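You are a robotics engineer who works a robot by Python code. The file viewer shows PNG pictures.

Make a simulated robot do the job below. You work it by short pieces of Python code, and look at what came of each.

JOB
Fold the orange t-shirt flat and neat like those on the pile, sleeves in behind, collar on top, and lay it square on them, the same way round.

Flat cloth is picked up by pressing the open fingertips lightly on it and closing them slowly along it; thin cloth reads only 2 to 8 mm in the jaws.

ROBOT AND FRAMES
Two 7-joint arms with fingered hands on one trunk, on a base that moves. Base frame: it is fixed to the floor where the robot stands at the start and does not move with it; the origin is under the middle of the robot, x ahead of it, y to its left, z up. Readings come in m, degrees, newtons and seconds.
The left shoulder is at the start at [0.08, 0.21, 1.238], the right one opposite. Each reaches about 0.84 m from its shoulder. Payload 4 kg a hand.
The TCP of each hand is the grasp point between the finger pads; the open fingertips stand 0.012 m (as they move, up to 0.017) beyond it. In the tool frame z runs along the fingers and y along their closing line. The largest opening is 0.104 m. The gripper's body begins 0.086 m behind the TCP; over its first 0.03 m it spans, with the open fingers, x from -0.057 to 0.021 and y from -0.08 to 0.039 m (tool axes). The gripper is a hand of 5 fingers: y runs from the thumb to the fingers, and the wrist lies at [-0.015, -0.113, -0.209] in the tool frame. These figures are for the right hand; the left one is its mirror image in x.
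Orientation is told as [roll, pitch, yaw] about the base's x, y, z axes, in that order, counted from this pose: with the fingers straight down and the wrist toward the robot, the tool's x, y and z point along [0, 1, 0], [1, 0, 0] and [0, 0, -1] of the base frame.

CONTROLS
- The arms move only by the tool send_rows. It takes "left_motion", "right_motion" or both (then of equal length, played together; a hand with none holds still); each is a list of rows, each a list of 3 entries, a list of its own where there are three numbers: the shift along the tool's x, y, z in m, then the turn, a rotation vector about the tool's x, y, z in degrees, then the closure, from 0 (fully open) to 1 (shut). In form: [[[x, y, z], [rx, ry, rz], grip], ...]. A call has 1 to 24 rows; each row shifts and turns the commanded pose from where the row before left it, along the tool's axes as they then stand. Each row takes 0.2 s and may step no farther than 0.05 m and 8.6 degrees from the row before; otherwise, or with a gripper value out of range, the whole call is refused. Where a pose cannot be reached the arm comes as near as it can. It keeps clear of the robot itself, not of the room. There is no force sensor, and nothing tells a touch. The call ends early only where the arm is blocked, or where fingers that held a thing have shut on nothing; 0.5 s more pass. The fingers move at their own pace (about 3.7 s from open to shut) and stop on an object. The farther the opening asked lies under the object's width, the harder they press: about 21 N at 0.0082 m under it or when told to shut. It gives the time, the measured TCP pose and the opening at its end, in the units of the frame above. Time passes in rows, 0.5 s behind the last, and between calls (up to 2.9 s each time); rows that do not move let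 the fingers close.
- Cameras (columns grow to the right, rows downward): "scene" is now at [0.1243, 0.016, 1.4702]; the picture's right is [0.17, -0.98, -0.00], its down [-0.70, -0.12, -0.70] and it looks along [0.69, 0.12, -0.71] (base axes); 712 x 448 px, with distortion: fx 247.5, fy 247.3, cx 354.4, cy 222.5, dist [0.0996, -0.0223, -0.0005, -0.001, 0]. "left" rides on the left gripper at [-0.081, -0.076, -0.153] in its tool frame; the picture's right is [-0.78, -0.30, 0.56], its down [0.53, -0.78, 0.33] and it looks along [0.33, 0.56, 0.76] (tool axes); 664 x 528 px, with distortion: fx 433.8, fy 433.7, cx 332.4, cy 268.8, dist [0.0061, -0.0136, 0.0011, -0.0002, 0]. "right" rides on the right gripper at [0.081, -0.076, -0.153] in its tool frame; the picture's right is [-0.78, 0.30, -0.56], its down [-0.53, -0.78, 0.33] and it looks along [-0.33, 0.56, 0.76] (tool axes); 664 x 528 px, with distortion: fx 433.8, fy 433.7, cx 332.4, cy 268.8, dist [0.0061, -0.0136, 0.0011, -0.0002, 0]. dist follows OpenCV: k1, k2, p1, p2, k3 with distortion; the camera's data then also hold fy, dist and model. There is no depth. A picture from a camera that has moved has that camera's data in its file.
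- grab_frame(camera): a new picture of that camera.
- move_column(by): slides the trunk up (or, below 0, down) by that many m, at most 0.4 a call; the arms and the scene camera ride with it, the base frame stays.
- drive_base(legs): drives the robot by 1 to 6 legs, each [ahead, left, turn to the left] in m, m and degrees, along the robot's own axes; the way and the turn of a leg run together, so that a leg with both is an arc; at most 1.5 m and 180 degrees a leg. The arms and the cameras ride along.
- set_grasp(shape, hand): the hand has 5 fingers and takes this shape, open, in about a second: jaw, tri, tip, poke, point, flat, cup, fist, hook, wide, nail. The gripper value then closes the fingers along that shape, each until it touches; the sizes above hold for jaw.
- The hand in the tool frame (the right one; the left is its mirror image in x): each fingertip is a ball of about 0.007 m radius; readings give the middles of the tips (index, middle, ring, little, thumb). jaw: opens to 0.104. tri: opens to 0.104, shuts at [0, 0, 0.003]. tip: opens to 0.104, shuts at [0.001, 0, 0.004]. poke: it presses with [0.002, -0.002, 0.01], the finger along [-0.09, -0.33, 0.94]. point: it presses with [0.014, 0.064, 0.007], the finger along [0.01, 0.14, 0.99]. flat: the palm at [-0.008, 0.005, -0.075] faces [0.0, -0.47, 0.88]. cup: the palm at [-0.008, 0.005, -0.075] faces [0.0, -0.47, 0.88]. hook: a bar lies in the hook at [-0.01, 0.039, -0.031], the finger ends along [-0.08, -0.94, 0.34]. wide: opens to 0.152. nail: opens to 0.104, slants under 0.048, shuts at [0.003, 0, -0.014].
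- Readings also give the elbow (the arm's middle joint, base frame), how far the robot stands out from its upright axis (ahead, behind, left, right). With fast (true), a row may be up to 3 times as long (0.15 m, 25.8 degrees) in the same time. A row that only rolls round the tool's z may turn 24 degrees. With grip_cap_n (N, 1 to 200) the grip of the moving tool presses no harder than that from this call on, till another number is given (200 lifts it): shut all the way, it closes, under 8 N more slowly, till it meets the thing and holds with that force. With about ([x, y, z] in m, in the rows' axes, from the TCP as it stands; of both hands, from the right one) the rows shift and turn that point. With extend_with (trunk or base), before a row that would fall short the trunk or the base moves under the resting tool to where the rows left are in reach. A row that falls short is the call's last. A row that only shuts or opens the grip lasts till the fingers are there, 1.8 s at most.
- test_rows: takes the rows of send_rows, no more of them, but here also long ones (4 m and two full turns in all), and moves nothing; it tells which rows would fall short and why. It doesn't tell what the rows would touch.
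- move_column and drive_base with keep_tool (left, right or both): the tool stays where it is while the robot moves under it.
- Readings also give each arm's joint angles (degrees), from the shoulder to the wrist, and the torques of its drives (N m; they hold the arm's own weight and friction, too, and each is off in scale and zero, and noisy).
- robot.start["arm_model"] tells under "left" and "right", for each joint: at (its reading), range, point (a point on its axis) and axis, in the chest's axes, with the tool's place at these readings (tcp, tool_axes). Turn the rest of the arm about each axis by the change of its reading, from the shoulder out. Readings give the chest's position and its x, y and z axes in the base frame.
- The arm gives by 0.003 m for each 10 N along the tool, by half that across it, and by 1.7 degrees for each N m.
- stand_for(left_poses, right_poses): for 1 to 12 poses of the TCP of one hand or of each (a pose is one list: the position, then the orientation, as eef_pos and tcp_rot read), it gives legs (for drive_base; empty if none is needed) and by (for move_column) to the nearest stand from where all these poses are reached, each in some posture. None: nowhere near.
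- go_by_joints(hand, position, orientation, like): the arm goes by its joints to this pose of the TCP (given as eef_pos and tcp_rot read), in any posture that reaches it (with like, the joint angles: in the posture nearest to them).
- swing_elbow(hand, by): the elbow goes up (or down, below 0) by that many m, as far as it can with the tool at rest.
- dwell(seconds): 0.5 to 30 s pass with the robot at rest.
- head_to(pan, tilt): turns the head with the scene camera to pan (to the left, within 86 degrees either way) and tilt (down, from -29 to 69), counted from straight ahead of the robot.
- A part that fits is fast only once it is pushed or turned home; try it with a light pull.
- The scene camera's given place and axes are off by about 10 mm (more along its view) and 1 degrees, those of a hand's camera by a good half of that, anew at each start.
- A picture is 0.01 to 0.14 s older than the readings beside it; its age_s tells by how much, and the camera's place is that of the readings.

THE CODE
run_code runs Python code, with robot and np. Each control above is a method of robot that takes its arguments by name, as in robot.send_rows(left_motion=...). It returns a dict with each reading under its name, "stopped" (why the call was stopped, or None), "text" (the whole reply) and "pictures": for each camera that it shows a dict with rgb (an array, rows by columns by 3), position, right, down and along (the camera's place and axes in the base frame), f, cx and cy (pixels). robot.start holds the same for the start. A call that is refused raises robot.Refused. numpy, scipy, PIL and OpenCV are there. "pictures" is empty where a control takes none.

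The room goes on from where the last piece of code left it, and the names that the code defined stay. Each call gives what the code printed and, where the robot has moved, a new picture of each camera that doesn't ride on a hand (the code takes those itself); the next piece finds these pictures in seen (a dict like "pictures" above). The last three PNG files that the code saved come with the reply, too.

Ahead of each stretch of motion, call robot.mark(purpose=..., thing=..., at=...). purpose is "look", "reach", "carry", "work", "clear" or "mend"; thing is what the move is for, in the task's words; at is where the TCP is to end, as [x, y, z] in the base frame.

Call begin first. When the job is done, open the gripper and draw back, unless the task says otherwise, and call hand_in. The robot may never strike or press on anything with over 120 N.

Request:
begin()

```text
The code runs in /workdir/runs/start0.
time: 0.0
left_eef_pos: [0.5543, 0.2223, 1.0946]
left_tcp_rot: [-0.1, 0.1, -0.1]
left_width: 0.1037
left_shape: jaw
left_fingertips: [[-0.0063, 0.058, 0.0027], [0.0115, 0.0585, 0.0042], [0.0276, 0.0601, 0.0001], [0.0427, 0.0573, -0.0187], [0.0003, -0.0586, 0.0021]]
left_joint angles: [41.2, 67.8, -51.4, 97.6, 44.3, -97.9, 31.0]
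left_joint torques: [0.49, 12.76, 4.56, 2.75, -0.63, 0.66, 0.09]
left_elbow: [0.275, 0.402, 1.113]
right_eef_pos: [0.4696, -0.2148, 1.0426]
right_tcp_rot: [0.0, 0.1, 0.0]
right_width: 0.1037
right_shape: jaw
right_fingertips: [[0.0048, 0.0588, 0.0032], [-0.0115, 0.0589, 0.0038], [-0.028, 0.0588, 0.0001], [-0.0433, 0.057, -0.0194], [-0.0004, -0.059, 0.001]]
right_joint angles: [54.6, 58.7, -63.8, 118.1, 42.3, -98.2, 39.0]
right_joint torques: [-0.47, 10.93, 3.42, 1.61, -0.63, 0.39, 0.03]
right_elbow: [0.211, -0.426, 1.074]
trunk travel left (down, up): [-0.613, 0.227]
robot x, y, heading: [-0.0019, -0.0004, -0.0]
stands out: [0.63, 0.27, 0.48, 0.5]
chest position: [0.0033, 0.0, 1.2374]
chest axes: [[1.0, 0.0, -0.0027], [0.0, 1.0, 0.0], [0.0027, 0.0, 1.0]]
head pan, tilt: [10.1, 45.1]
at 0 s; pictures: scene
```

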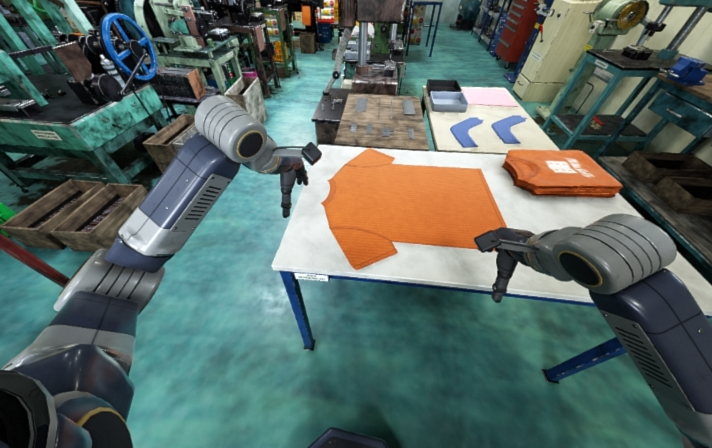

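```python
from PIL import Image
import cv2, json
s=robot.start
print(s.keys())
p=s['pictures']['scene']
print({k:v for k,v in p.items() if k!='rgb'})
print(s['arm_model'])
im=Image.fromarray(p['rgb']); im.crop((260,120,712,330)).resize((1808,840),Image.LANCZOS).save('a.png')
for c in ['left','right']:
    r=robot.grab_frame(camera=c)
    q=r['pictures'][c]
    print({k:v for k,v in q.items() if k!='rgb'})
    Image.fromarray(q['rgb']).save(c+'.png')
```

```text
dict_keys(['stopped', 'text', 'time', 'left_eef_pos', 'left_tcp_rot', 'left_width', 'left_shape', 'left_fingertips', 'left_joint angles', 'left_joint torques', 'left_elbow', 'right_eef_pos', 'right_tcp_rot', 'right_width', 'right_shape', 'right_fingertips', 'right_joint angles', 'right_joint torques', 'right_elbow', 'trunk travel left (down, up)', 'robot x, y, heading', 'stands out', 'chest position', 'chest axes', 'head pan, tilt', 'pictures', 'arm_model'])
{'position': array([0.1243, 0.016 , 1.4702]), 'right': array([ 1.747e-01, -9.846e-01, -5.000e-04]), 'down': array([-0.6998, -0.1238, -0.7035]), 'along': array([ 0.6926,  0.1232, -0.7107]), 'f': 247.5, 'cx': 354.4, 'cy': 222.5, 'fy': 247.3, 'dist': array([ 0.0996, -0.0223, -0.0005, -0.001 ,  0.    ]), 'model': 'radial', 'age_s': 0.037}
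{'left': {'at': [41.19, 67.79, -51.4, 97.58, 44.33, -97.92, 30.96], 'range': [[-107.0, 107.0], [-66.0, 124.0], [-147.0, 147.0], [2.0, 147.0], [-164.0, 164.0], [-115.0, 115.0], [-172.0, 172.0]], 'point': [[0.0765, 0.21, 0.0703], [0.0767, 0.21, 0.0003], [0.1395, 0.2649, -0.0336], [0.2722, 0.4016, -0.1242], [0.3134, 0.3417, -0.0583], [0.4343, 0.2378, 0.069], [0.4767, 0.2377, 0.0132]], 'axis': [[-0.0027, 0.0, 1.0], [0.6585, -0.7526, 0.0018], [-0.6977, -0.6096, 0.3762], [0.1904, -0.6641, -0.723], [-0.5926, 0.5094, -0.624], [-0.4108, -0.8574, -0.3099], [-0.6046, 0.0017, 0.7965]], 'slides': [False, False, False, False, False, False, False], 'tcp': [0.5485, 0.2224, -0.1399], 'tool_axes': [[0.0012, 1.0, -0.0013], [1.0, -0.0012, 0.0035], [0.0035, -0.0013, -1.0]]}, 'right': {'at': [54.55, 58.73, -63.81, 118.08, 42.29, -98.17, 38.99], 'range': [[-107.0, 107.0], [-66.0, 124.0], [-147.0, 147.0], [2.0, 147.0], [-164.0, 164.0], [-115.0, 115.0], [-172.0, 172.0]], 'point': [[0.0765, -0.21, 0.0703], [0.0767, -0.21, 0.0003], [0.1215, -0.2726, -0.0463], [0.2086, -0.4255, -0.1626], [0.2423, -0.3567, -0.1015], [0.3499, -0.2297, 0.0165], [0.3922, -0.2297, -0.0392]], 'axis': [[0.0027, 0.0, -1.0], [-0.8146, -0.58, -0.0021], [0.4971, -0.6963, -0.5177], [-0.0915, -0.6354, 0.7667], [0.5273, 0.6223, 0.5786], [0.5007, -0.7777, 0.3801], [0.6046, -0.0001, -0.7965]], 'slides': [False, False, False, False, False, False, False], 'tcp': [0.4641, -0.2147, -0.1923], 'tool_axes': [[0.0006, 1.0, 0.0004], [1.0, -0.0006, 0.0035], [0.0035, 0.0004, -1.0]]}}
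{'position': array([0.478 , 0.1421, 1.2489]), 'right': array([-0.2978, -0.7762, -0.5558]), 'down': array([-0.7761,  0.5359, -0.3325]), 'along': array([ 0.5559,  0.3323, -0.7619]), 'f': 433.8, 'cx': 332.4, 'cy': 268.8, 'fy': 433.7, 'dist': array([ 0.0061, -0.0136,  0.0011, -0.0002,  0.    ]), 'model': 'radial', 'age_s': 0.024}
{'position': array([ 0.3938, -0.1337,  1.1955]), 'right': array([ 0.2953, -0.777 ,  0.556 ]), 'down': array([-0.7778, -0.5335, -0.3323]), 'along': array([ 0.5548, -0.3343, -0.7619]), 'f': 433.8, 'cx': 332.4, 'cy': 268.8, 'fy': 433.7, 'dist': array([ 0.0061, -0.0136,  0.0011, -0.0002,  0.    ]), 'model': 'radial', 'age_s': 0.047}
at 0 s; pictures: a.png, left.png, right.png
```

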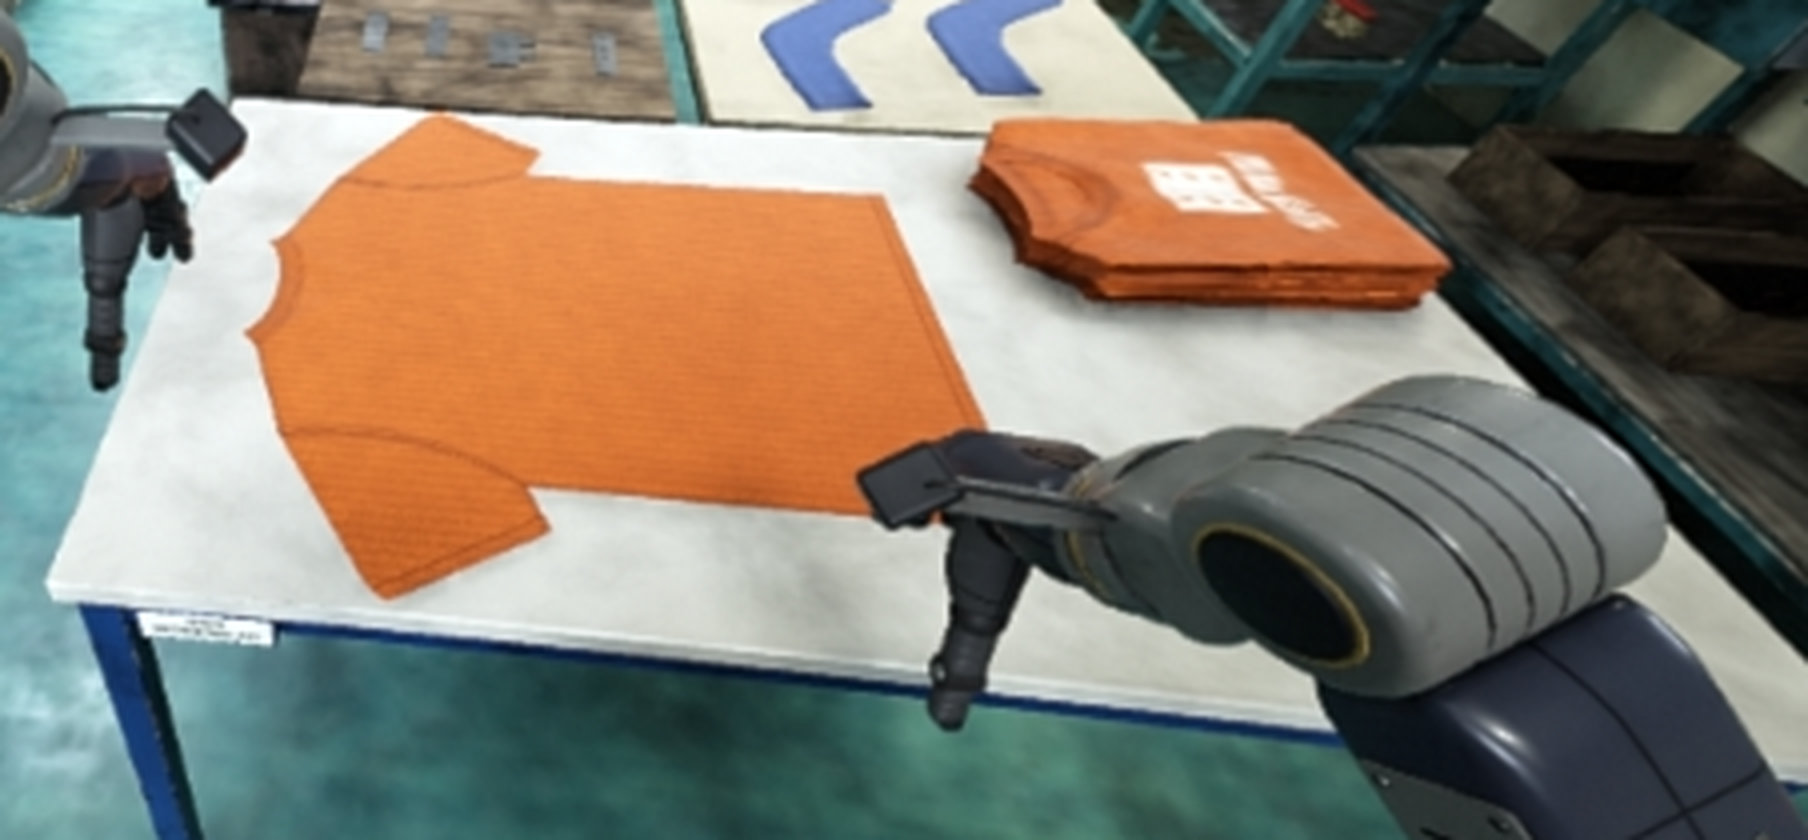

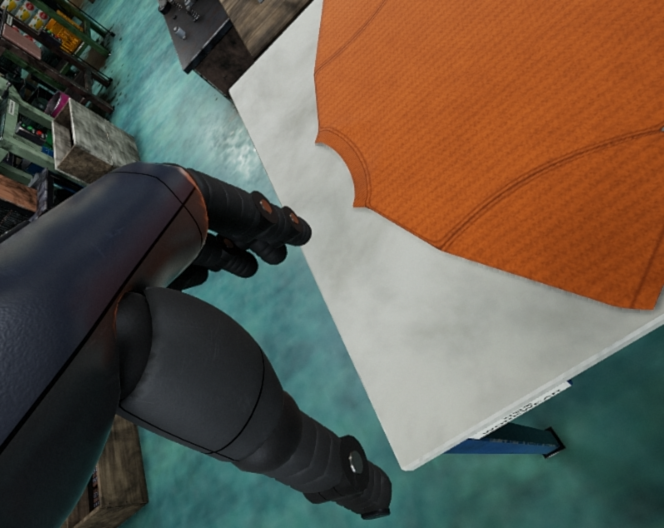

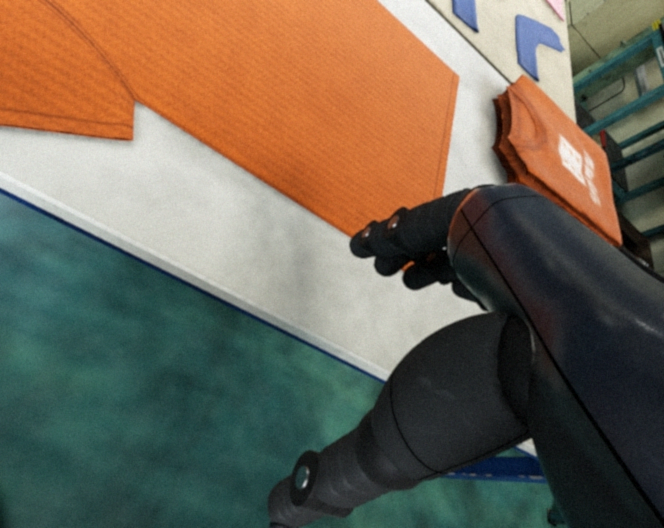

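```python
P0={'scene':s['pictures']['scene']}
for c in ['left','right']:
    P0[c]=robot.grab_frame(camera=c)['pictures'][c]
def K(p): return np.array([[p['f'],0,p['cx']],[0,p.get('fy',p['f']),p['cy']],[0,0,1.]])
def Rm(p):
    R=np.array([p['right'],p['down'],p['along']]).T
    u,_,v=np.linalg.svd(R); return u@v
def ray(p,u,v):
    x=cv2.undistortPointsIter(np.array([[[u,v]]],float),K(p),np.array(p['dist']),None,None,(3,100,1e-9))[0,0]
    d=Rm(p)@np.array([x[0],x[1],1]); return np.array(p['position']),d/np.linalg.norm(d)
def onz(p,u,v,z):
    o,d=ray(p,u,v); return o+d*(z-o[2])/d[2]
def tri(*obs):
    A=np.zeros((3,3));b=np.zeros(3);rs=[]
    for p,u,v in obs:
        o,d=ray(p,u,v);M=np.eye(3)-np.outer(d,d);A+=M;b+=M@o;rs.append((o,M))
    x=np.linalg.solve(A,b); return x,[round(float(np.linalg.norm(M@(x-o))),4) for o,M in rs]
def proj(p,X):
    X=np.asarray(X,float).reshape(-1,3)
    Y=(X-np.array(p['position']))@Rm(p)
    x=Y[:,0]/Y[:,2];y=Y[:,1]/Y[:,2];k1,k2,p1,p2,k3=p['dist'];r2=x*x+y*y
    f=1+k1*r2+k2*r2**2+k3*r2**3
    xd=x*f+2*p1*x*y+p2*(r2+2*x*x);yd=y*f+p1*(r2+2*y*y)+2*p2*x*y
    uv=np.stack([p['f']*xd+p['cx'],p.get('fy',p['f'])*yd+p['cy']],1)
    uv[(Y[:,2]<=0.01)|(r2>3.5)]=-1e4
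    return uv
def ortho(p,z,xr=(0.4,1.35),yr=(-0.95,0.5),res=0.001,grid=True,name=None,step=0.1):
    xs=np.arange(xr[1],xr[0],-res);ys=np.arange(yr[1],yr[0],-res)
    Y,X=np.meshgrid(ys,xs)
    uv=proj(p,np.stack([X.ravel(),Y.ravel(),np.full(X.size,z)],1)).astype(np.float32)
    o=cv2.remap(np.ascontiguousarray(p['rgb']),uv[:,0].reshape(X.shape),uv[:,1].reshape(X.shape),cv2.INTER_CUBIC)
    if grid:
        g=o.copy()
        for x in np.arange(np.ceil(xr[0]/step)*step,xr[1],step):
            r=int(round((xr[1]-x)/res));cv2.line(g,(0,r),(o.shape[1],r),(0,0,255),1);cv2.putText(o,'%.2f'%x,(2,r-3),0,0.5,(0,255,255),1);cv2.putText(g,'%.2f'%x,(2,r-3),0,0.5,(0,255,255),1)
        for y in np.arange(np.ceil(yr[0]/step)*step,yr[1],step):
            c=int(round((yr[1]-y)/res));cv2.line(g,(c,0),(c,o.shape[0]),(0,0,255),1);cv2.putText(o,'%.2f'%y,(c+2,14),0,0.5,(0,255,255),1);cv2.putText(g,'%.2f'%y,(c+2,14),0,0.5,(0,255,255),1)
        o=cv2.addWeighted(o,0.65,g,0.35,0)
    if name: Image.fromarray(o).save(name)
    return o
def a2(u,v): return (260+(u+.5)/4-.5,120+(v+.5)/4-.5)
S,L,R=P0['scene'],P0['left'],P0['right']
print('collar near',tri((S,*a2(247,333)),(L,354,207)))
print('collar far',tri((S,*a2(273,241)),(L,316,142)))
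print('table corner near',tri((S,*a2(47,583)),(L,402,468)))
print('table corner far',tri((S,*a2(233,99)),(L,229,92)))
print('shoulder near',tri((S,*a2(280,432)),(L,441,250)))
print('sleeve',tri((S,*a2(385,600)),(L,655,309)))
print('armpit',tri((S,*a2(531,487)),(R,135,101)))
print('sleeve in',tri((S,*a2(551,529)),(R,133,140)))
print('hem far',tri((S,*a2(884,197)),(R,459,75)))
```

```text
collar near (array([0.86281641, 0.27766926, 0.80636402]), [0.007, 0.007])
collar far (array([0.91626077, 0.25989943, 0.88764706]), [0.0061, 0.0061])
table corner near (array([0.54799125, 0.36000629, 0.78529968]), [0.0077, 0.0077])
table corner far (array([0.96502379, 0.30108335, 0.99897805]), [0.0069, 0.0069])
shoulder near (array([0.72288307, 0.20536316, 0.81897449]), [0.0089, 0.0089])
sleeve (array([0.56672998, 0.08051952, 0.81454632]), [0.0104, 0.0104])
armpit (array([ 0.75991699, -0.01893019,  0.74333266]), [0.0017, 0.0017])
sleeve in (array([ 0.72428662, -0.04160472,  0.72719256]), [0.0009, 0.0009])
hem far (array([ 1.15195785, -0.37102094,  0.84824289]), [0.0098, 0.0098])
at 0 s; pictures: none, as the robot has not moved
```

```python
def zoom(p,box,k,name):
    im=Image.fromarray(p['rgb'] if isinstance(p,dict) else p).crop(box).resize(((box[2]-box[0])*k,(box[3]-box[1])*k),Image.BICUBIC)
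    im.save(name)
o=[ortho(P0[c],0.78,xr=(0.45,1.45),yr=(-1.0,0.5),res=0.001,name=c+'.png') for c in ['scene','left','right']]
```

```text
at 0 s; pictures: scene.png, left.png, right.png
```

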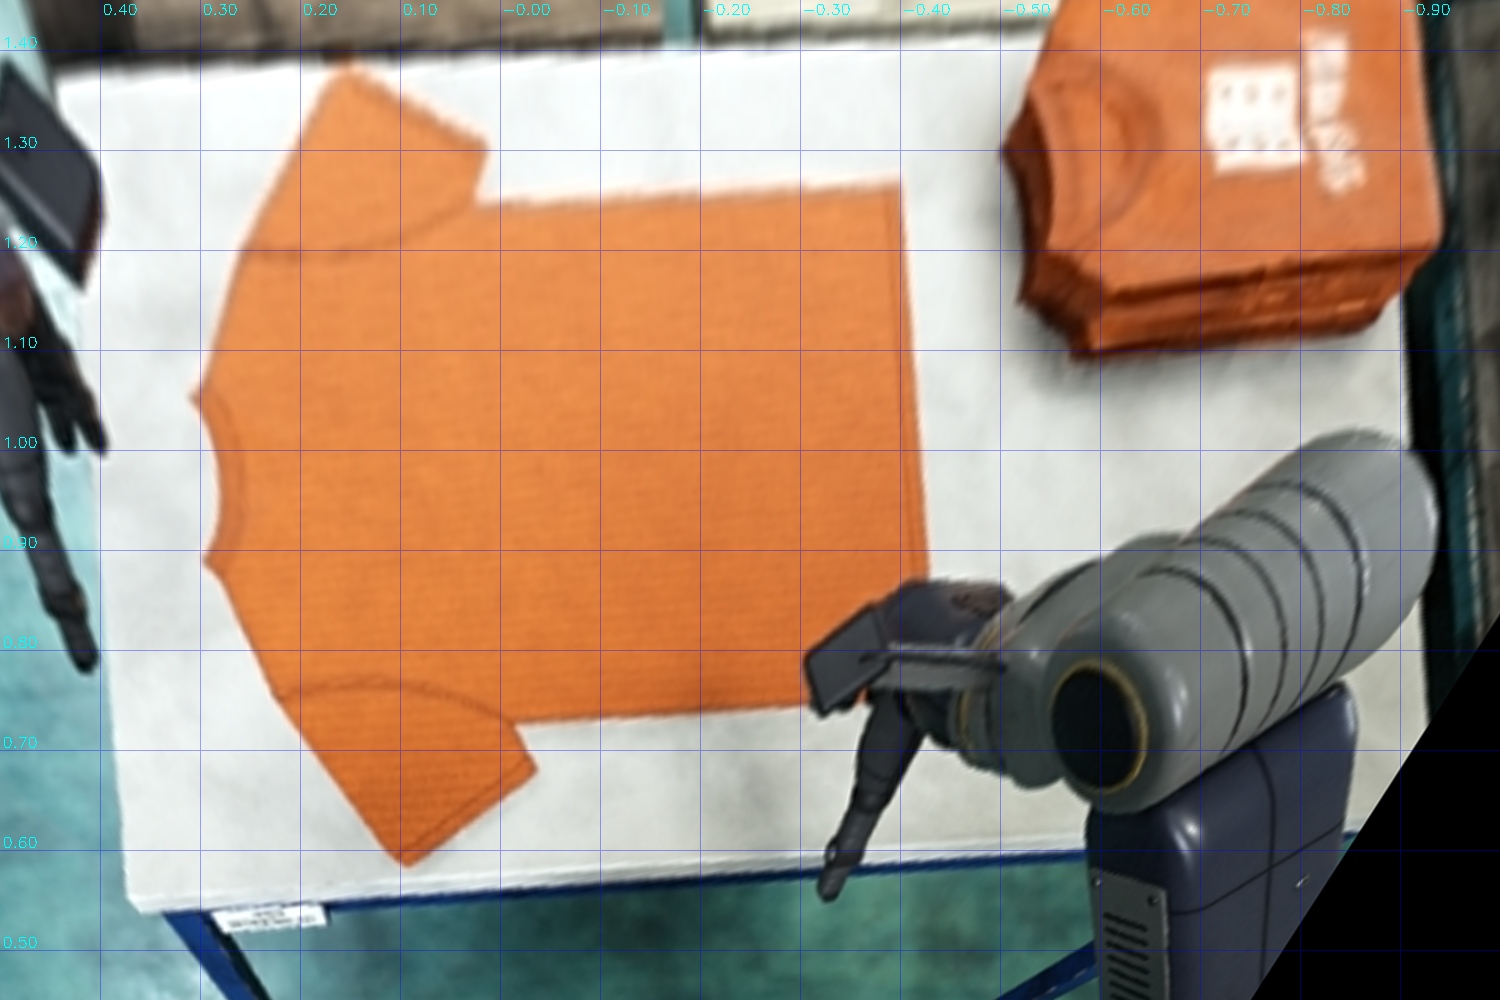

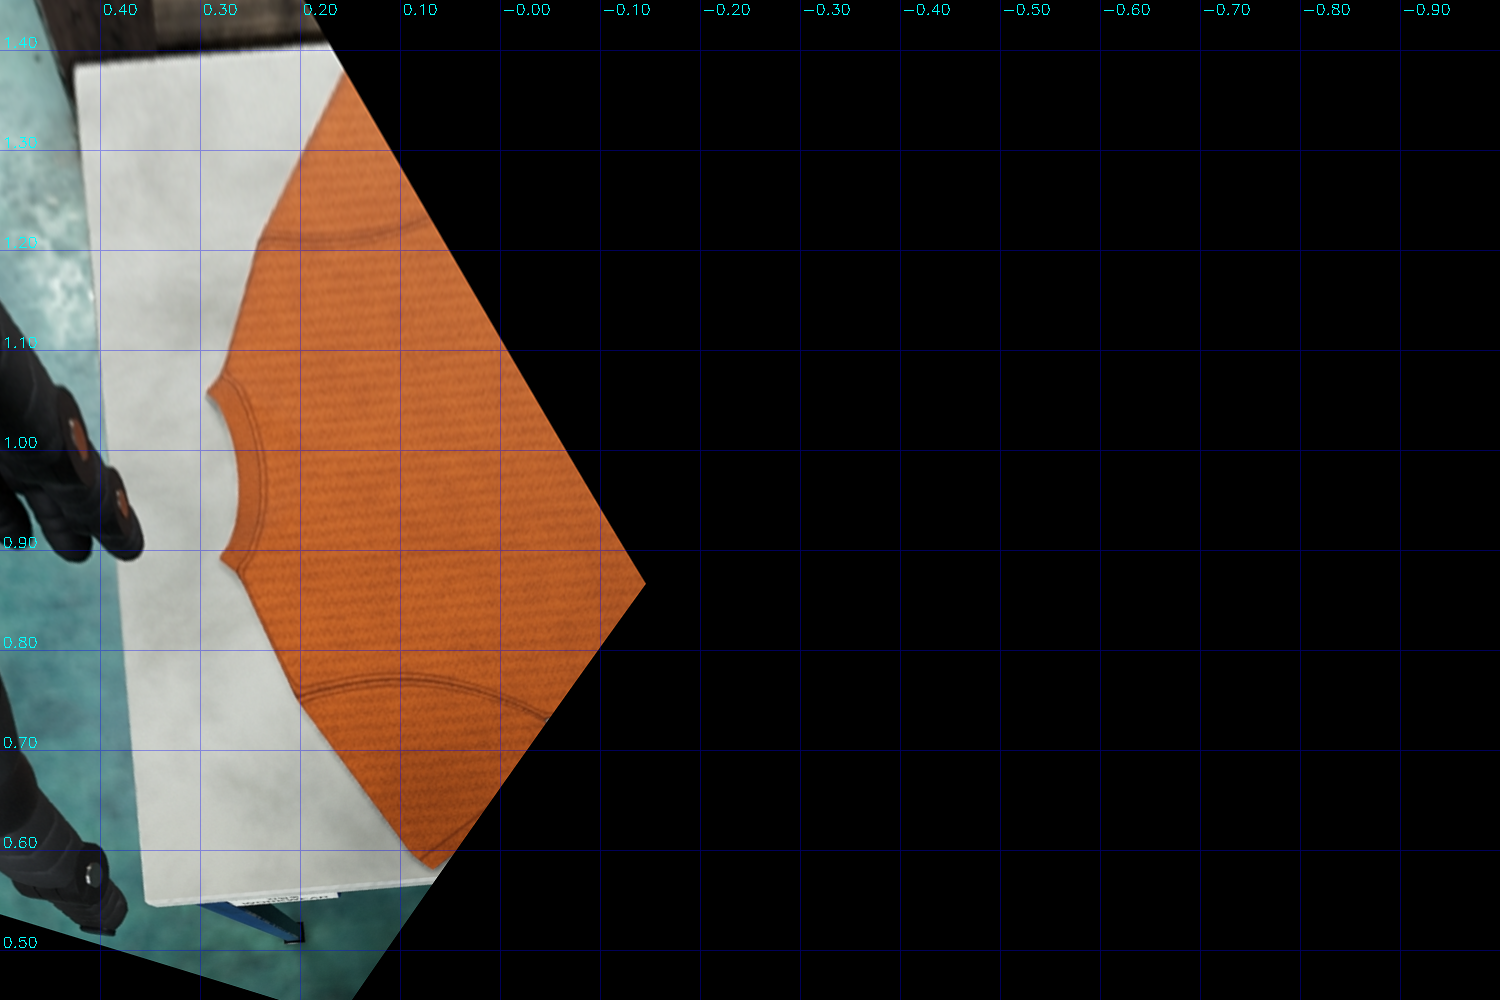

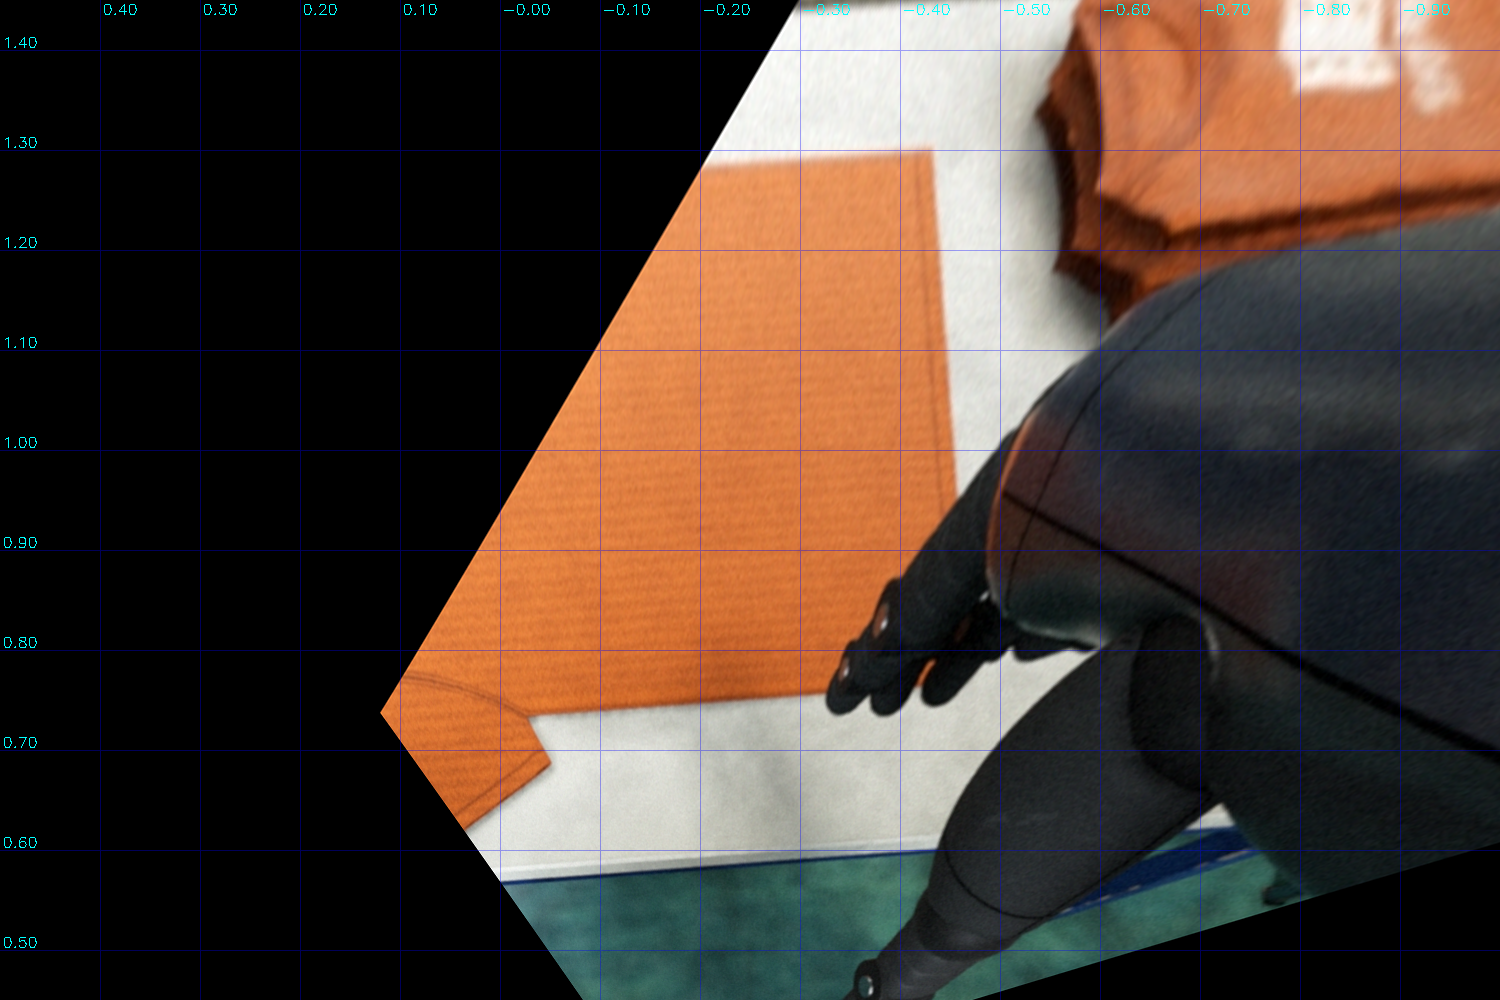

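```python
from scipy.spatial.transform import Rotation as Rot
from scipy.optimize import least_squares
def o2px(p,c,r,z=0.78): return proj(p,[1.45-r*0.001,0.5-c*0.001,z])[0]
zoom(S,(480,130,660,220),9,'a.png')
zoom(S,(260,130,340,230),9,'b.png')
zoom(S,(460,215,560,315),9,'c.png')
R0=np.array([[0,1,0],[1,0,0],[0,0,-1.]]).T
def rpy2R(rpy): return Rot.from_euler('xyz',rpy,degrees=True).as_matrix()@R0
def R2rpy(R): return Rot.from_matrix(R@R0.T).as_euler('xyz',degrees=True)
def tips(r,h):
    return np.array(r[h+'_eef_pos'])+np.array(r[h+'_fingertips'])@rpy2R(r[h+'_tcp_rot']).T
for h in ['left','right']:
    print(h,proj(S,tips(s,h)).round(1), proj(P0[h],tips(s,h)).round(1))
```

```text
left [[310.5 183.1]
 [303.8 182.7]
 [297.7 180.3]
 [290.1 174. ]
 [291.8 213.5]] [[312.7 244.2]
 [288.2 263.4]
 [259.9 274.9]
 [213.9 283.1]
 [385.5 496.1]]
right [[487.7 244.4]
 [495.7 245.6]
 [504.9 245.7]
 [517.4 241.4]
 [504.5 292.5]] [[356.5 244.9]
 [379.7 262.5]
 [407.4 277.2]
 [455.6 283.7]
 [283.7 499.3]]
at 0 s; pictures: a.png, b.png, c.png
```

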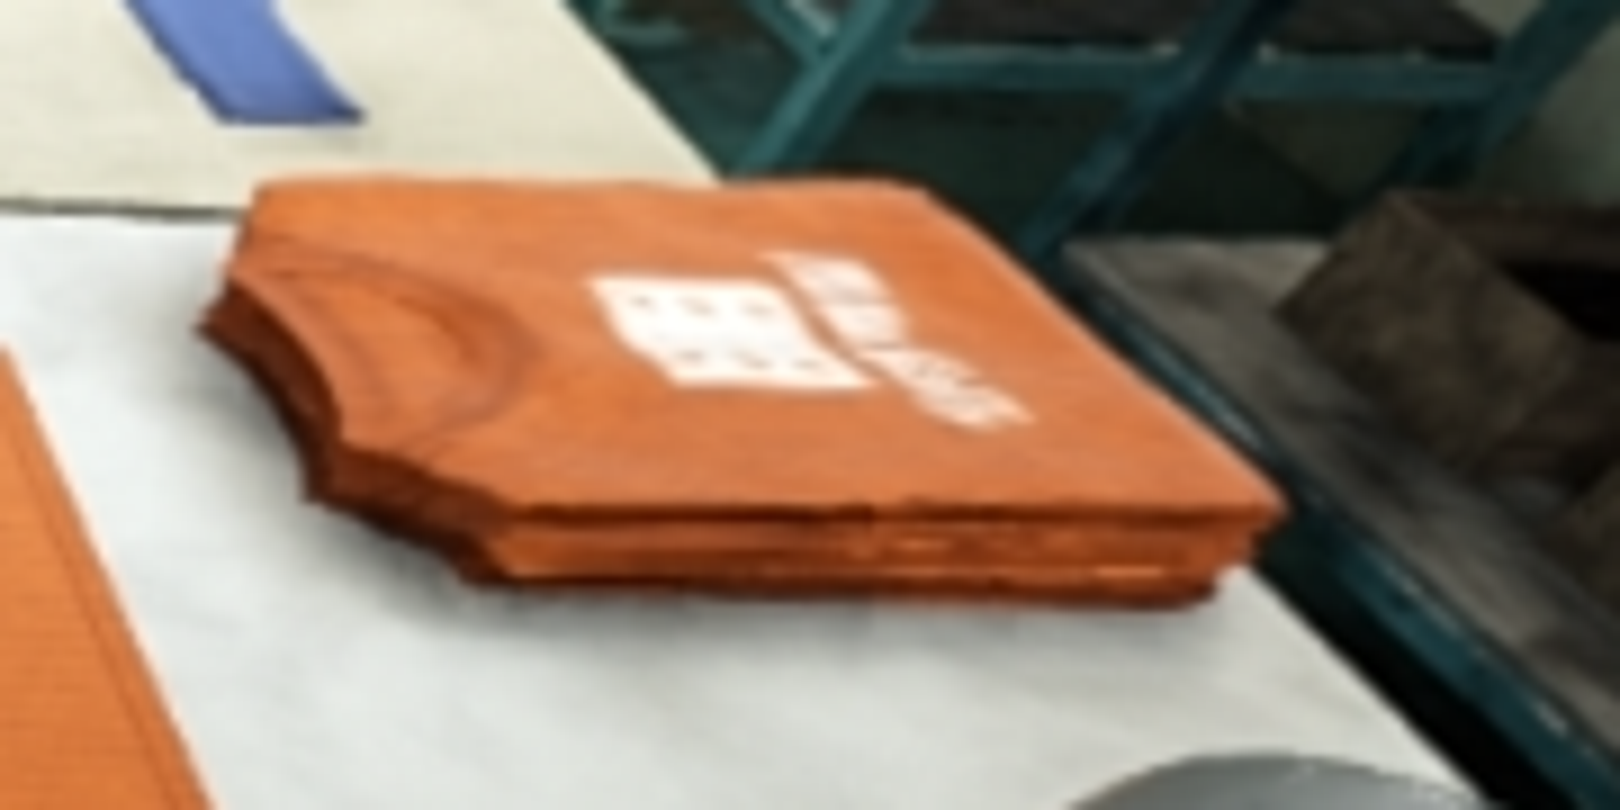

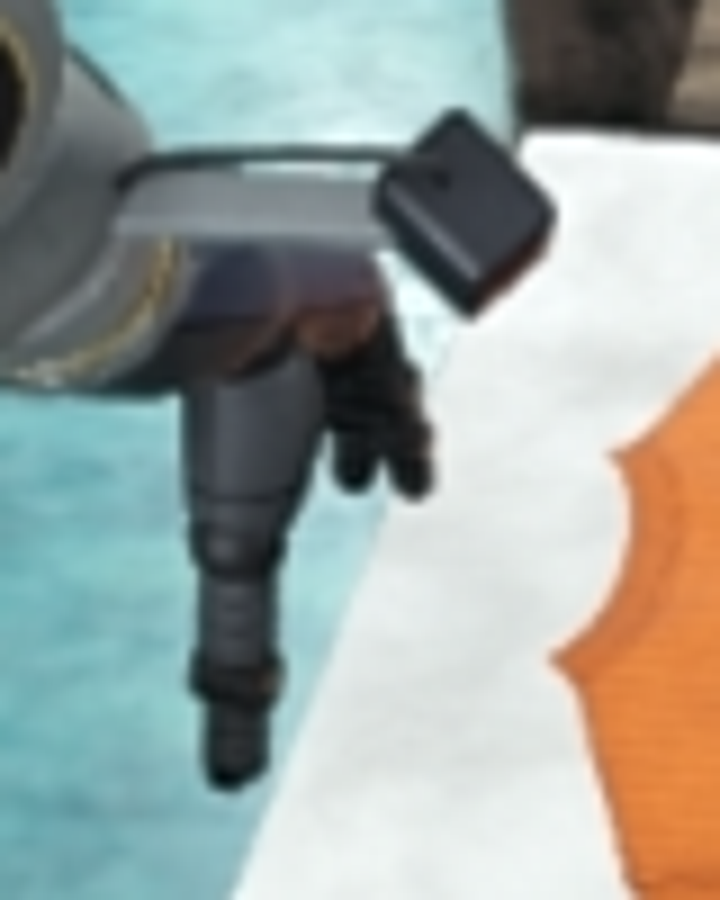

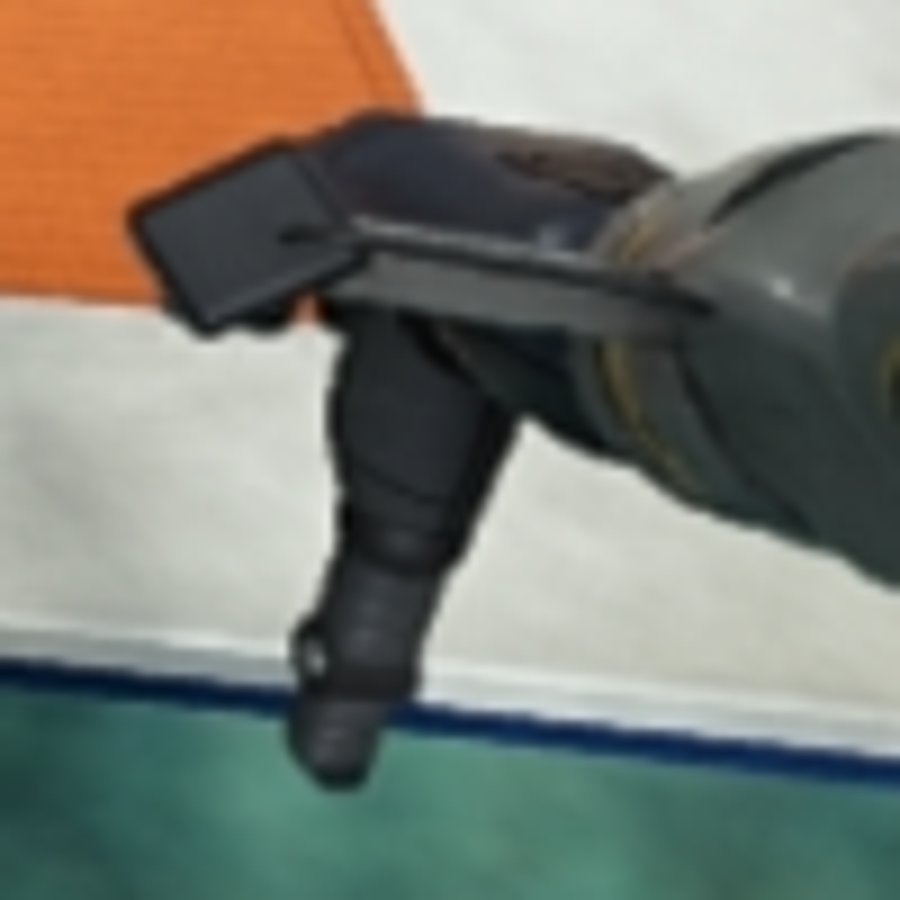

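```python
CAL={c:np.zeros(6) for c in ['scene','left','right']}
def cor(p,c,e=None):
    e=CAL[c] if e is None else e
    R=Rm(p); q=dict(p); q['position']=np.array(p['position'])+R@e[:3]
    R2=R@Rot.from_rotvec(e[3:]).as_matrix(); q['right'],q['down'],q['along']=R2.T
    return q
# observations: (picture, camera, point name, uv, sigma px)
OBS=[]
def ob(p,c,n,uv,sg=1.0): OBS.append((p,c,n,np.array(uv,float),sg))
for n,sc,le in [('col_n',(204,562),(219,558)),('col_f',(191,398),(206,393)),('tab_fl',(58,80),(75,66)),('sh_n',(276,698),(300,700)),('sh_f',(242,248),(259,240)),('slv_n',(406,867),(432,870))]:
    ob(S,'scene',n,o2px(S,*sc),0.8);ob(L,'left',n,o2px(L,*le),1.2)
for n,sc,ri in [('pit_n',(514,724),(528,717)),('slvi_n',(538,770),(552,765)),('hem_f',(901,181),(933,149))]:
    ob(S,'scene',n,o2px(S,*sc),0.8);ob(R,'right',n,o2px(R,*ri),1.2)
FIX=[]
tl,tr=tips(s,'left'),tips(s,'right')
FIX+= [(S,'scene',tl[0],(305.3,182.3),1.0),(S,'scene',tl[1],(298.9,181.7),1.0),(S,'scene',tl[4],(285.7,214.2),2.0),(S,'scene',tr[4],(496.7,298.4),2.5)]
FIX+= [(L,'left',tl[0],(298,233),4),(L,'left',tl[1],(274,251),4),(L,'left',tl[2],(245,264),4),(L,'left',tl[4],(373,499),6)]
FIX+= [(R,'right',tr[0],(363,245),4),(R,'right',tr[1],(387,262),4),(R,'right',tr[2],(416,277),4),(R,'right',tr[4],(288,503),6)]
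def BA(free=(),verbose=True):
    names=sorted(set(o[2] for o in OBS)); X0={}
    for p,c,n,uv,sg in OBS: X0[n]=onz(p,*uv,0.78)
    cams=['scene','left','right']
    x0=np.concatenate([np.zeros(18),[0.78]]+[X0[n] for n in names])
    def f(x):
        e={c:x[6*i:6*i+6] for i,c in enumerate(cams)};z=x[18];Xs={n:x[19+3*i:22+3*i] for i,n in enumerate(names)}
        r=[]
        for p,c,n,uv,sg in OBS: r+=list((proj(cor(p,c,e[c]),Xs[n])[0]-uv)/sg)
        for p,c,X,uv,sg in FIX: r+=list((proj(cor(p,c,e[c]),X)[0]-uv)/sg)
        for n in names:
            if n not in free and not n.startswith('F_'): r.append((Xs[n][2]-z)/0.001)
        for c in cams:
            k=1 if c=='scene' else 0.6
            r+=list(e[c][:3]/(np.array([0.007,0.007,0.012])*k))+list(e[c][3:]/np.radians(0.8*k))
        return np.array(r)
    o=least_squares(f,x0,x_scale=0.01,loss='soft_l1',f_scale=2)
    cov=np.linalg.pinv(o.jac.T@o.jac)
    for i,c in enumerate(cams): CAL[c]=o.x[6*i:6*i+6]
    pts={n:o.x[19+3*i:22+3*i] for i,n in enumerate(names)}
    if verbose:
        print('z',o.x[18],np.sqrt(cov[18,18]),'cost',o.cost)
        for c in cams: print(c,(CAL[c][:3]*1000).round(1),np.degrees(CAL[c][3:]).round(2))
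        for n in names: print(n,pts[n].round(4))
        print(o.fun[:2*len(OBS)+2*len(FIX)].round(1))
    return o.x[18],pts
ZT,PT=BA()
```

```text
z 0.8011512566777442 0.0069259558007180285 cost 7.632962759397124
scene [ 5.2 -5.8  3.4] [-0.45  0.71 -0.85]
left [5.1 5.  9.7] [0.06 0.16 0.01]
right [-2.1  0.7  2. ] [ 0.21 -0.29 -0.14]
col_f [1.0156 0.2826 0.8011]
col_n [0.862  0.2708 0.8011]
hem_f [ 1.2466 -0.4075  0.8011]
pit_n [ 0.7125 -0.0302  0.8011]
sh_f [1.158  0.2334 0.8011]
sh_n [0.7306 0.1969 0.8012]
slv_n [0.5724 0.0741 0.8012]
slvi_n [ 0.6675 -0.0531  0.8012]
tab_fl [1.3171 0.4045 0.8012]
[-0.6 -0.3  0.3 -0.1 -0.6  0.2  0.1 -0.3  0.6 -0.3 -0.1  0.3  0.8  0.6
 -0.4  0.1 -0.5  0.4 -0.  -0.3  0.2 -0.1 -0.   0.1  0.2 -0.1 -0.1  0.
  0.   0.1  0.  -0.   0.2  0.2 -0.  -0.1  0.1  0.  -0.2  0.1 -0.  -0.5
  0.1 -1.2  0.5  0.   0.2  0.6  0.1  0.4 -0.1 -0.4  0.  -0.  -0.1  0.2
 -0.4  0.2  0.4 -0.1]
at 0 s; pictures: none, as the robot has not moved
```

```python
Sc,Lc,Rc=cor(S,'scene'),cor(L,'left'),cor(R,'right')
ortho(Sc,0.801,xr=(0.45,1.45),yr=(-1.0,0.5),res=0.001,name='a.png')
a=ortho(Sc,0.855,xr=(0.95,1.45),yr=(-0.95,-0.4),res=0.0007,step=0.05)
b=ortho(Rc,0.855,xr=(0.95,1.45),yr=(-0.95,-0.4),res=0.0007,step=0.05)
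Image.fromarray(np.hstack([a,b])).save('b.png')
zoom(R,(470,60,650,260),6,'c.png')
```

```text
at 0 s; pictures: a.png, b.png, c.png
```

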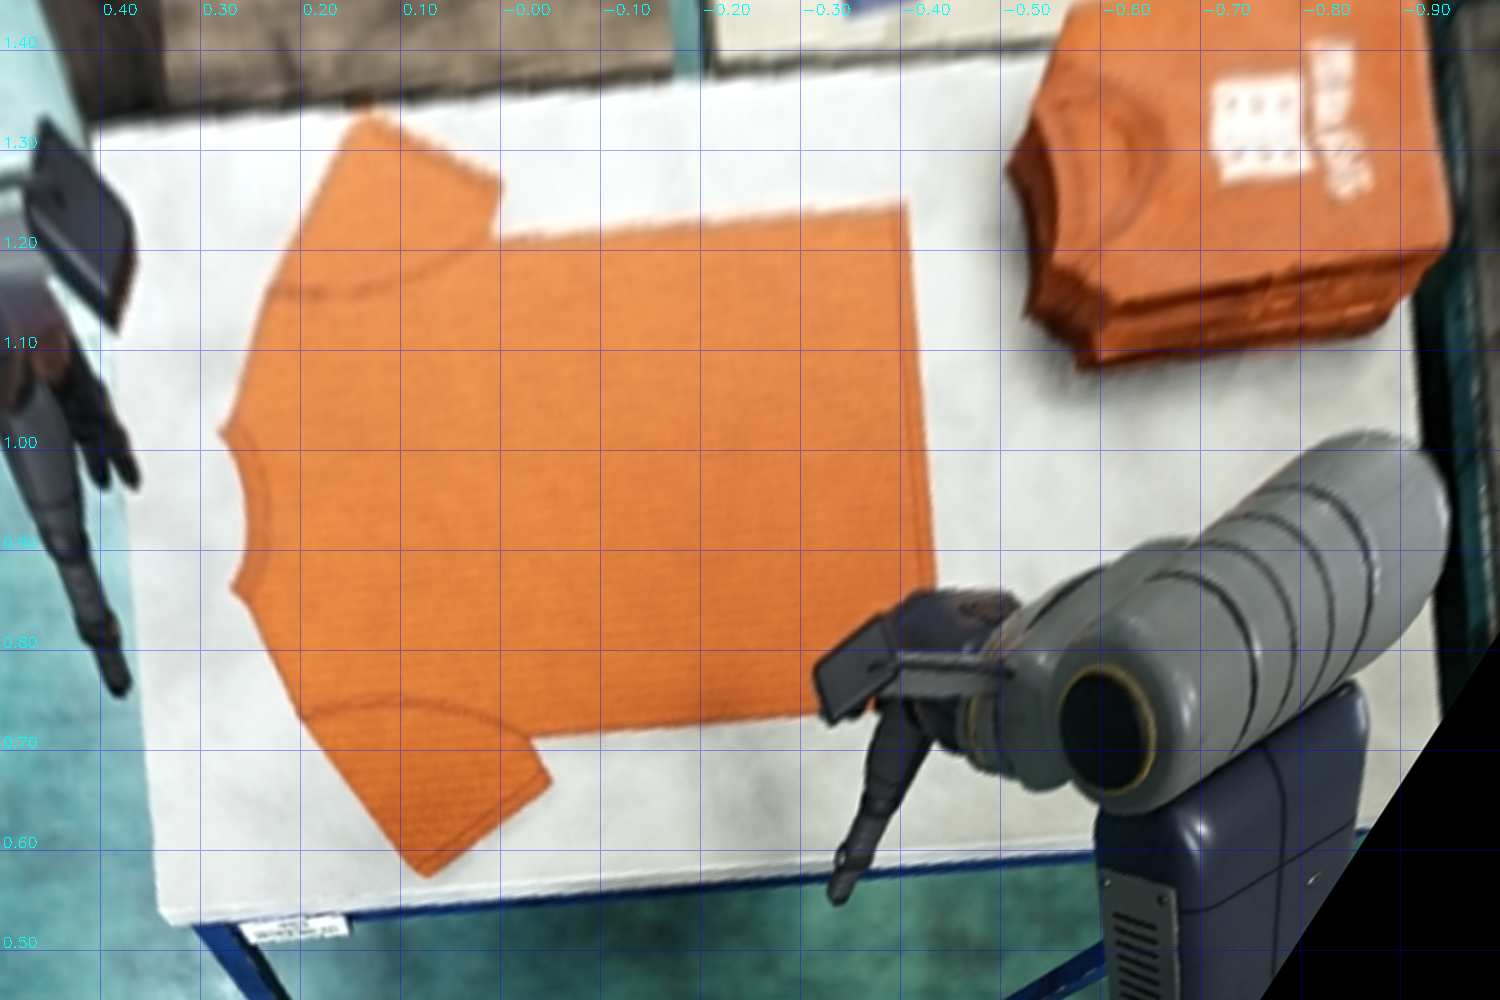

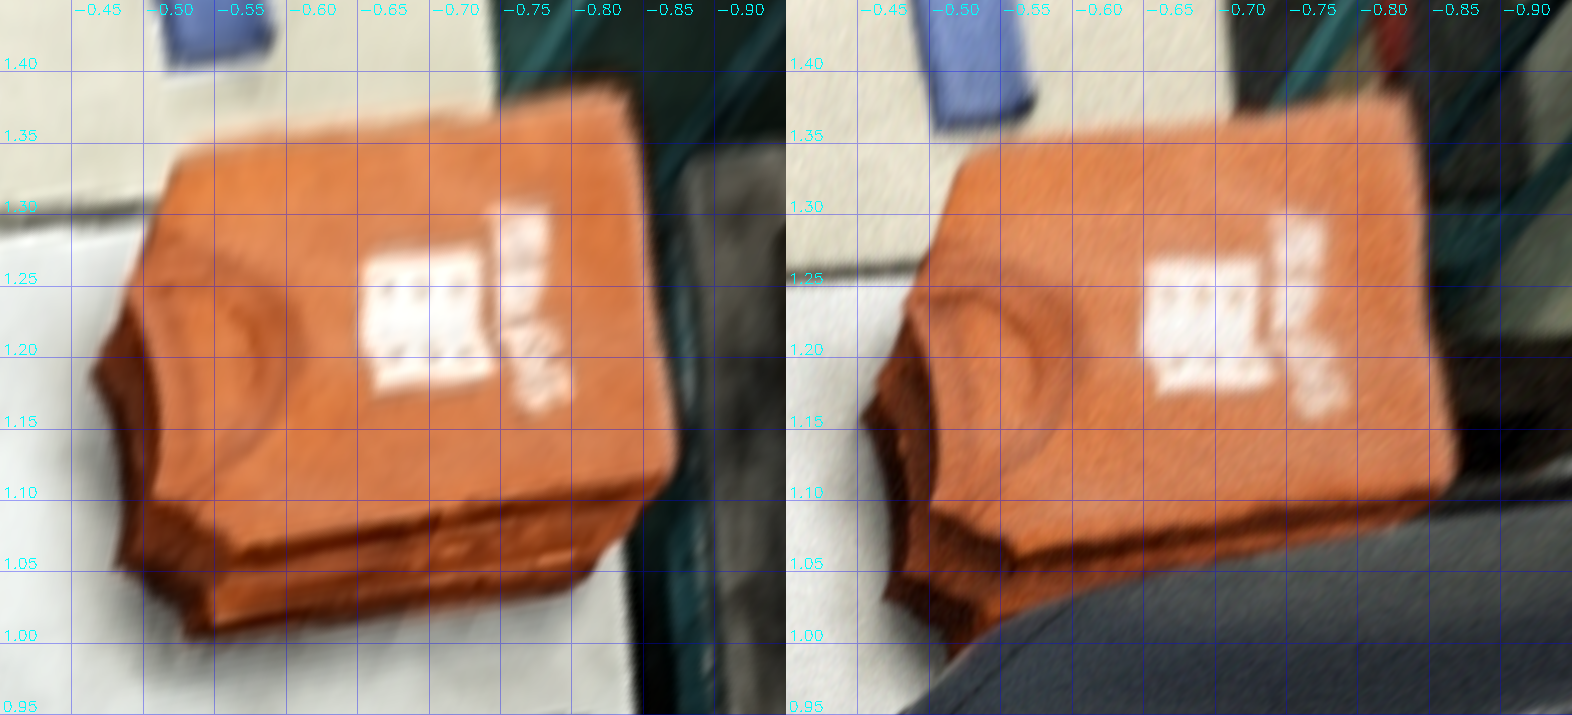

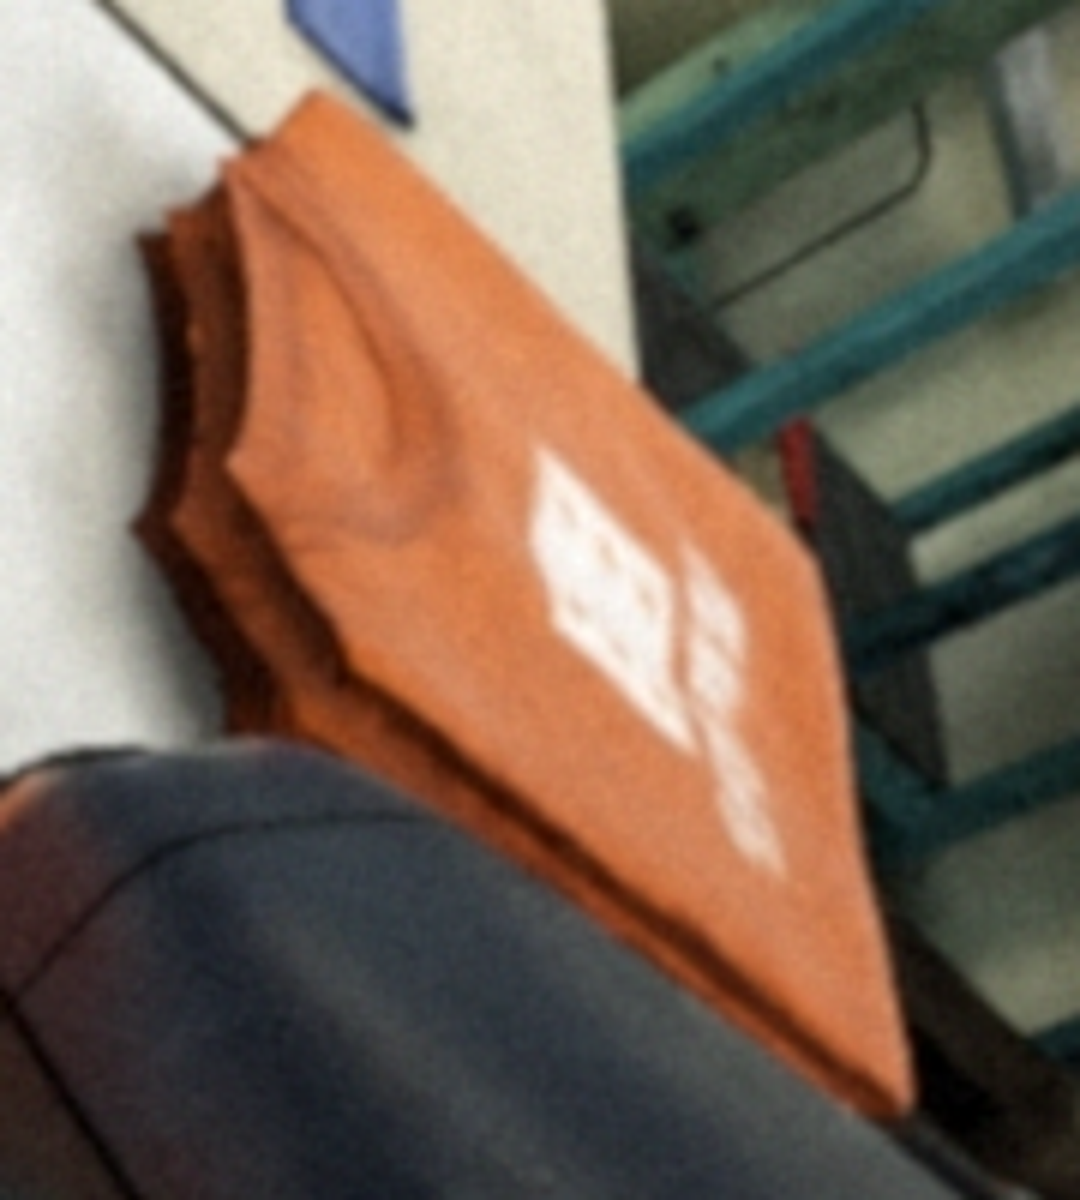

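```python
robot.mark(purpose="look",thing="room between the robot and the table",at=list(s['right_eef_pos']))
r=robot.head_to(pan=0,tilt=69)
print(r['text'])
```

```text
time: 1.3
left_eef_pos: [0.5546, 0.2221, 1.0949]
left_tcp_rot: [-0.1, 0.2, -0.1]
left_width: 0.1037
left_shape: jaw
left_fingertips: [[-0.0063, 0.058, 0.0027], [0.0115, 0.0585, 0.0042], [0.0276, 0.0601, 0.0001], [0.0427, 0.0573, -0.0187], [0.0003, -0.0586, 0.0021]]
left_joint angles: [41.1, 67.9, -51.4, 97.5, 44.4, -98.0, 31.0]
left_joint torques: [0.42, 12.86, 4.47, 2.57, -0.68, 0.63, 0.06]
left_elbow: [0.276, 0.401, 1.113]
right_eef_pos: [0.4698, -0.215, 1.043]
right_tcp_rot: [0.0, 0.2, 0.0]
right_width: 0.1037
right_shape: jaw
right_fingertips: [[0.0048, 0.0588, 0.0032], [-0.0115, 0.0589, 0.0038], [-0.028, 0.0588, 0.0001], [-0.0433, 0.057, -0.0194], [-0.0004, -0.059, 0.001]]
right_joint angles: [54.5, 58.8, -63.7, 118.0, 42.4, -98.2, 39.0]
right_joint torques: [-0.19, 10.93, 3.6, 1.61, -0.65, 0.39, 0.07]
right_elbow: [0.212, -0.426, 1.075]
trunk travel left (down, up): [-0.613, 0.227]
robot x, y, heading: [-0.0019, -0.0004, -0.0]
stands out: [0.63, 0.27, 0.48, 0.5]
chest position: [0.0033, 0.0, 1.2374]
chest axes: [[1.0, 0.0, -0.0026], [0.0, 1.0, 0.0], [0.0026, 0.0, 1.0]]
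head pan, tilt: [0.0, 68.7]
at 1 s; pictures: scene
```

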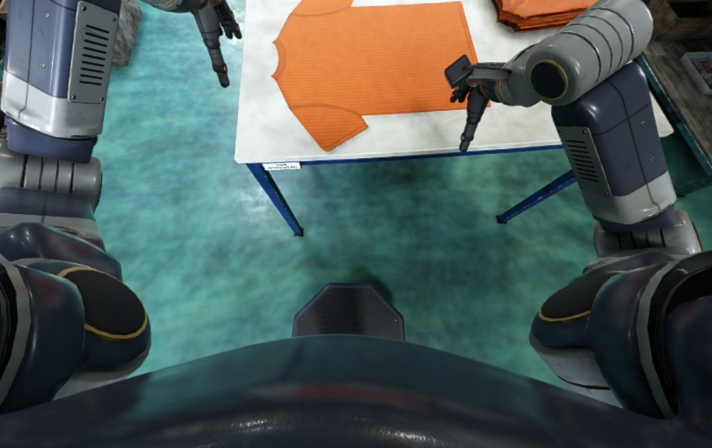

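```python
S1=seen['scene']; S1c=cor(S1,'scene')
print(S1['position'])
print('legs',onz(S1c,299,234,0),onz(S1c,501,220,0))
for z in (0.2,0.3,0.4): print('base',z,[onz(S1c,*q,z).round(3) for q in [(328,284),(371,284),(294,318),(404,318)]])
for q in [(350,335),(200,360),(500,360)]:
    o,d=ray(S1c,*q); print(q,[(o+d*(z-o[2])/d[2]).round(3) for z in (1.35,1.25,1.1,0.8)])
ortho(S1c,0.801,xr=(0.3,1.3),yr=(-1.1,0.5),res=0.001,name='a.png')
zoom(S1,(180,0,400,180),6,'b.png')
```

```text
[ 9.5200e-02 -1.0000e-04  1.4383e+00]
legs [0.56401667 0.30974708 0.        ] [ 6.74403511e-01 -9.21039228e-01  2.22044605e-16]
base 0.2 [array([0.248, 0.103, 0.2  ]), array([ 0.25 , -0.106,  0.2  ]), array([0.097, 0.25 , 0.2  ]), array([ 0.101, -0.255,  0.2  ])]
base 0.3 [array([0.236, 0.094, 0.3  ]), array([ 0.238, -0.097,  0.3  ]), array([0.097, 0.229, 0.3  ]), array([ 0.101, -0.235,  0.3  ])]
base 0.4 [array([0.224, 0.086, 0.4  ]), array([ 0.226, -0.089,  0.4  ]), array([0.098, 0.208, 0.4  ]), array([ 0.101, -0.215,  0.4  ])]
(350, 335) [array([ 0.097, -0.005,  1.35 ]), array([ 0.091, -0.006,  1.25 ]), array([ 0.082, -0.006,  1.1  ]), array([ 0.064, -0.006,  0.8  ])]
(200, 360) [array([0.091, 0.039, 1.35 ]), array([0.078, 0.089, 1.25 ]), array([0.058, 0.165, 1.1  ]), array([0.019, 0.316, 0.8  ])]
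(500, 360) [array([ 0.091, -0.051,  1.35 ]), array([ 0.079, -0.103,  1.25 ]), array([ 0.06 , -0.181,  1.1  ]), array([ 0.023, -0.338,  0.8  ])]
at 1 s; pictures: a.png, b.png
```

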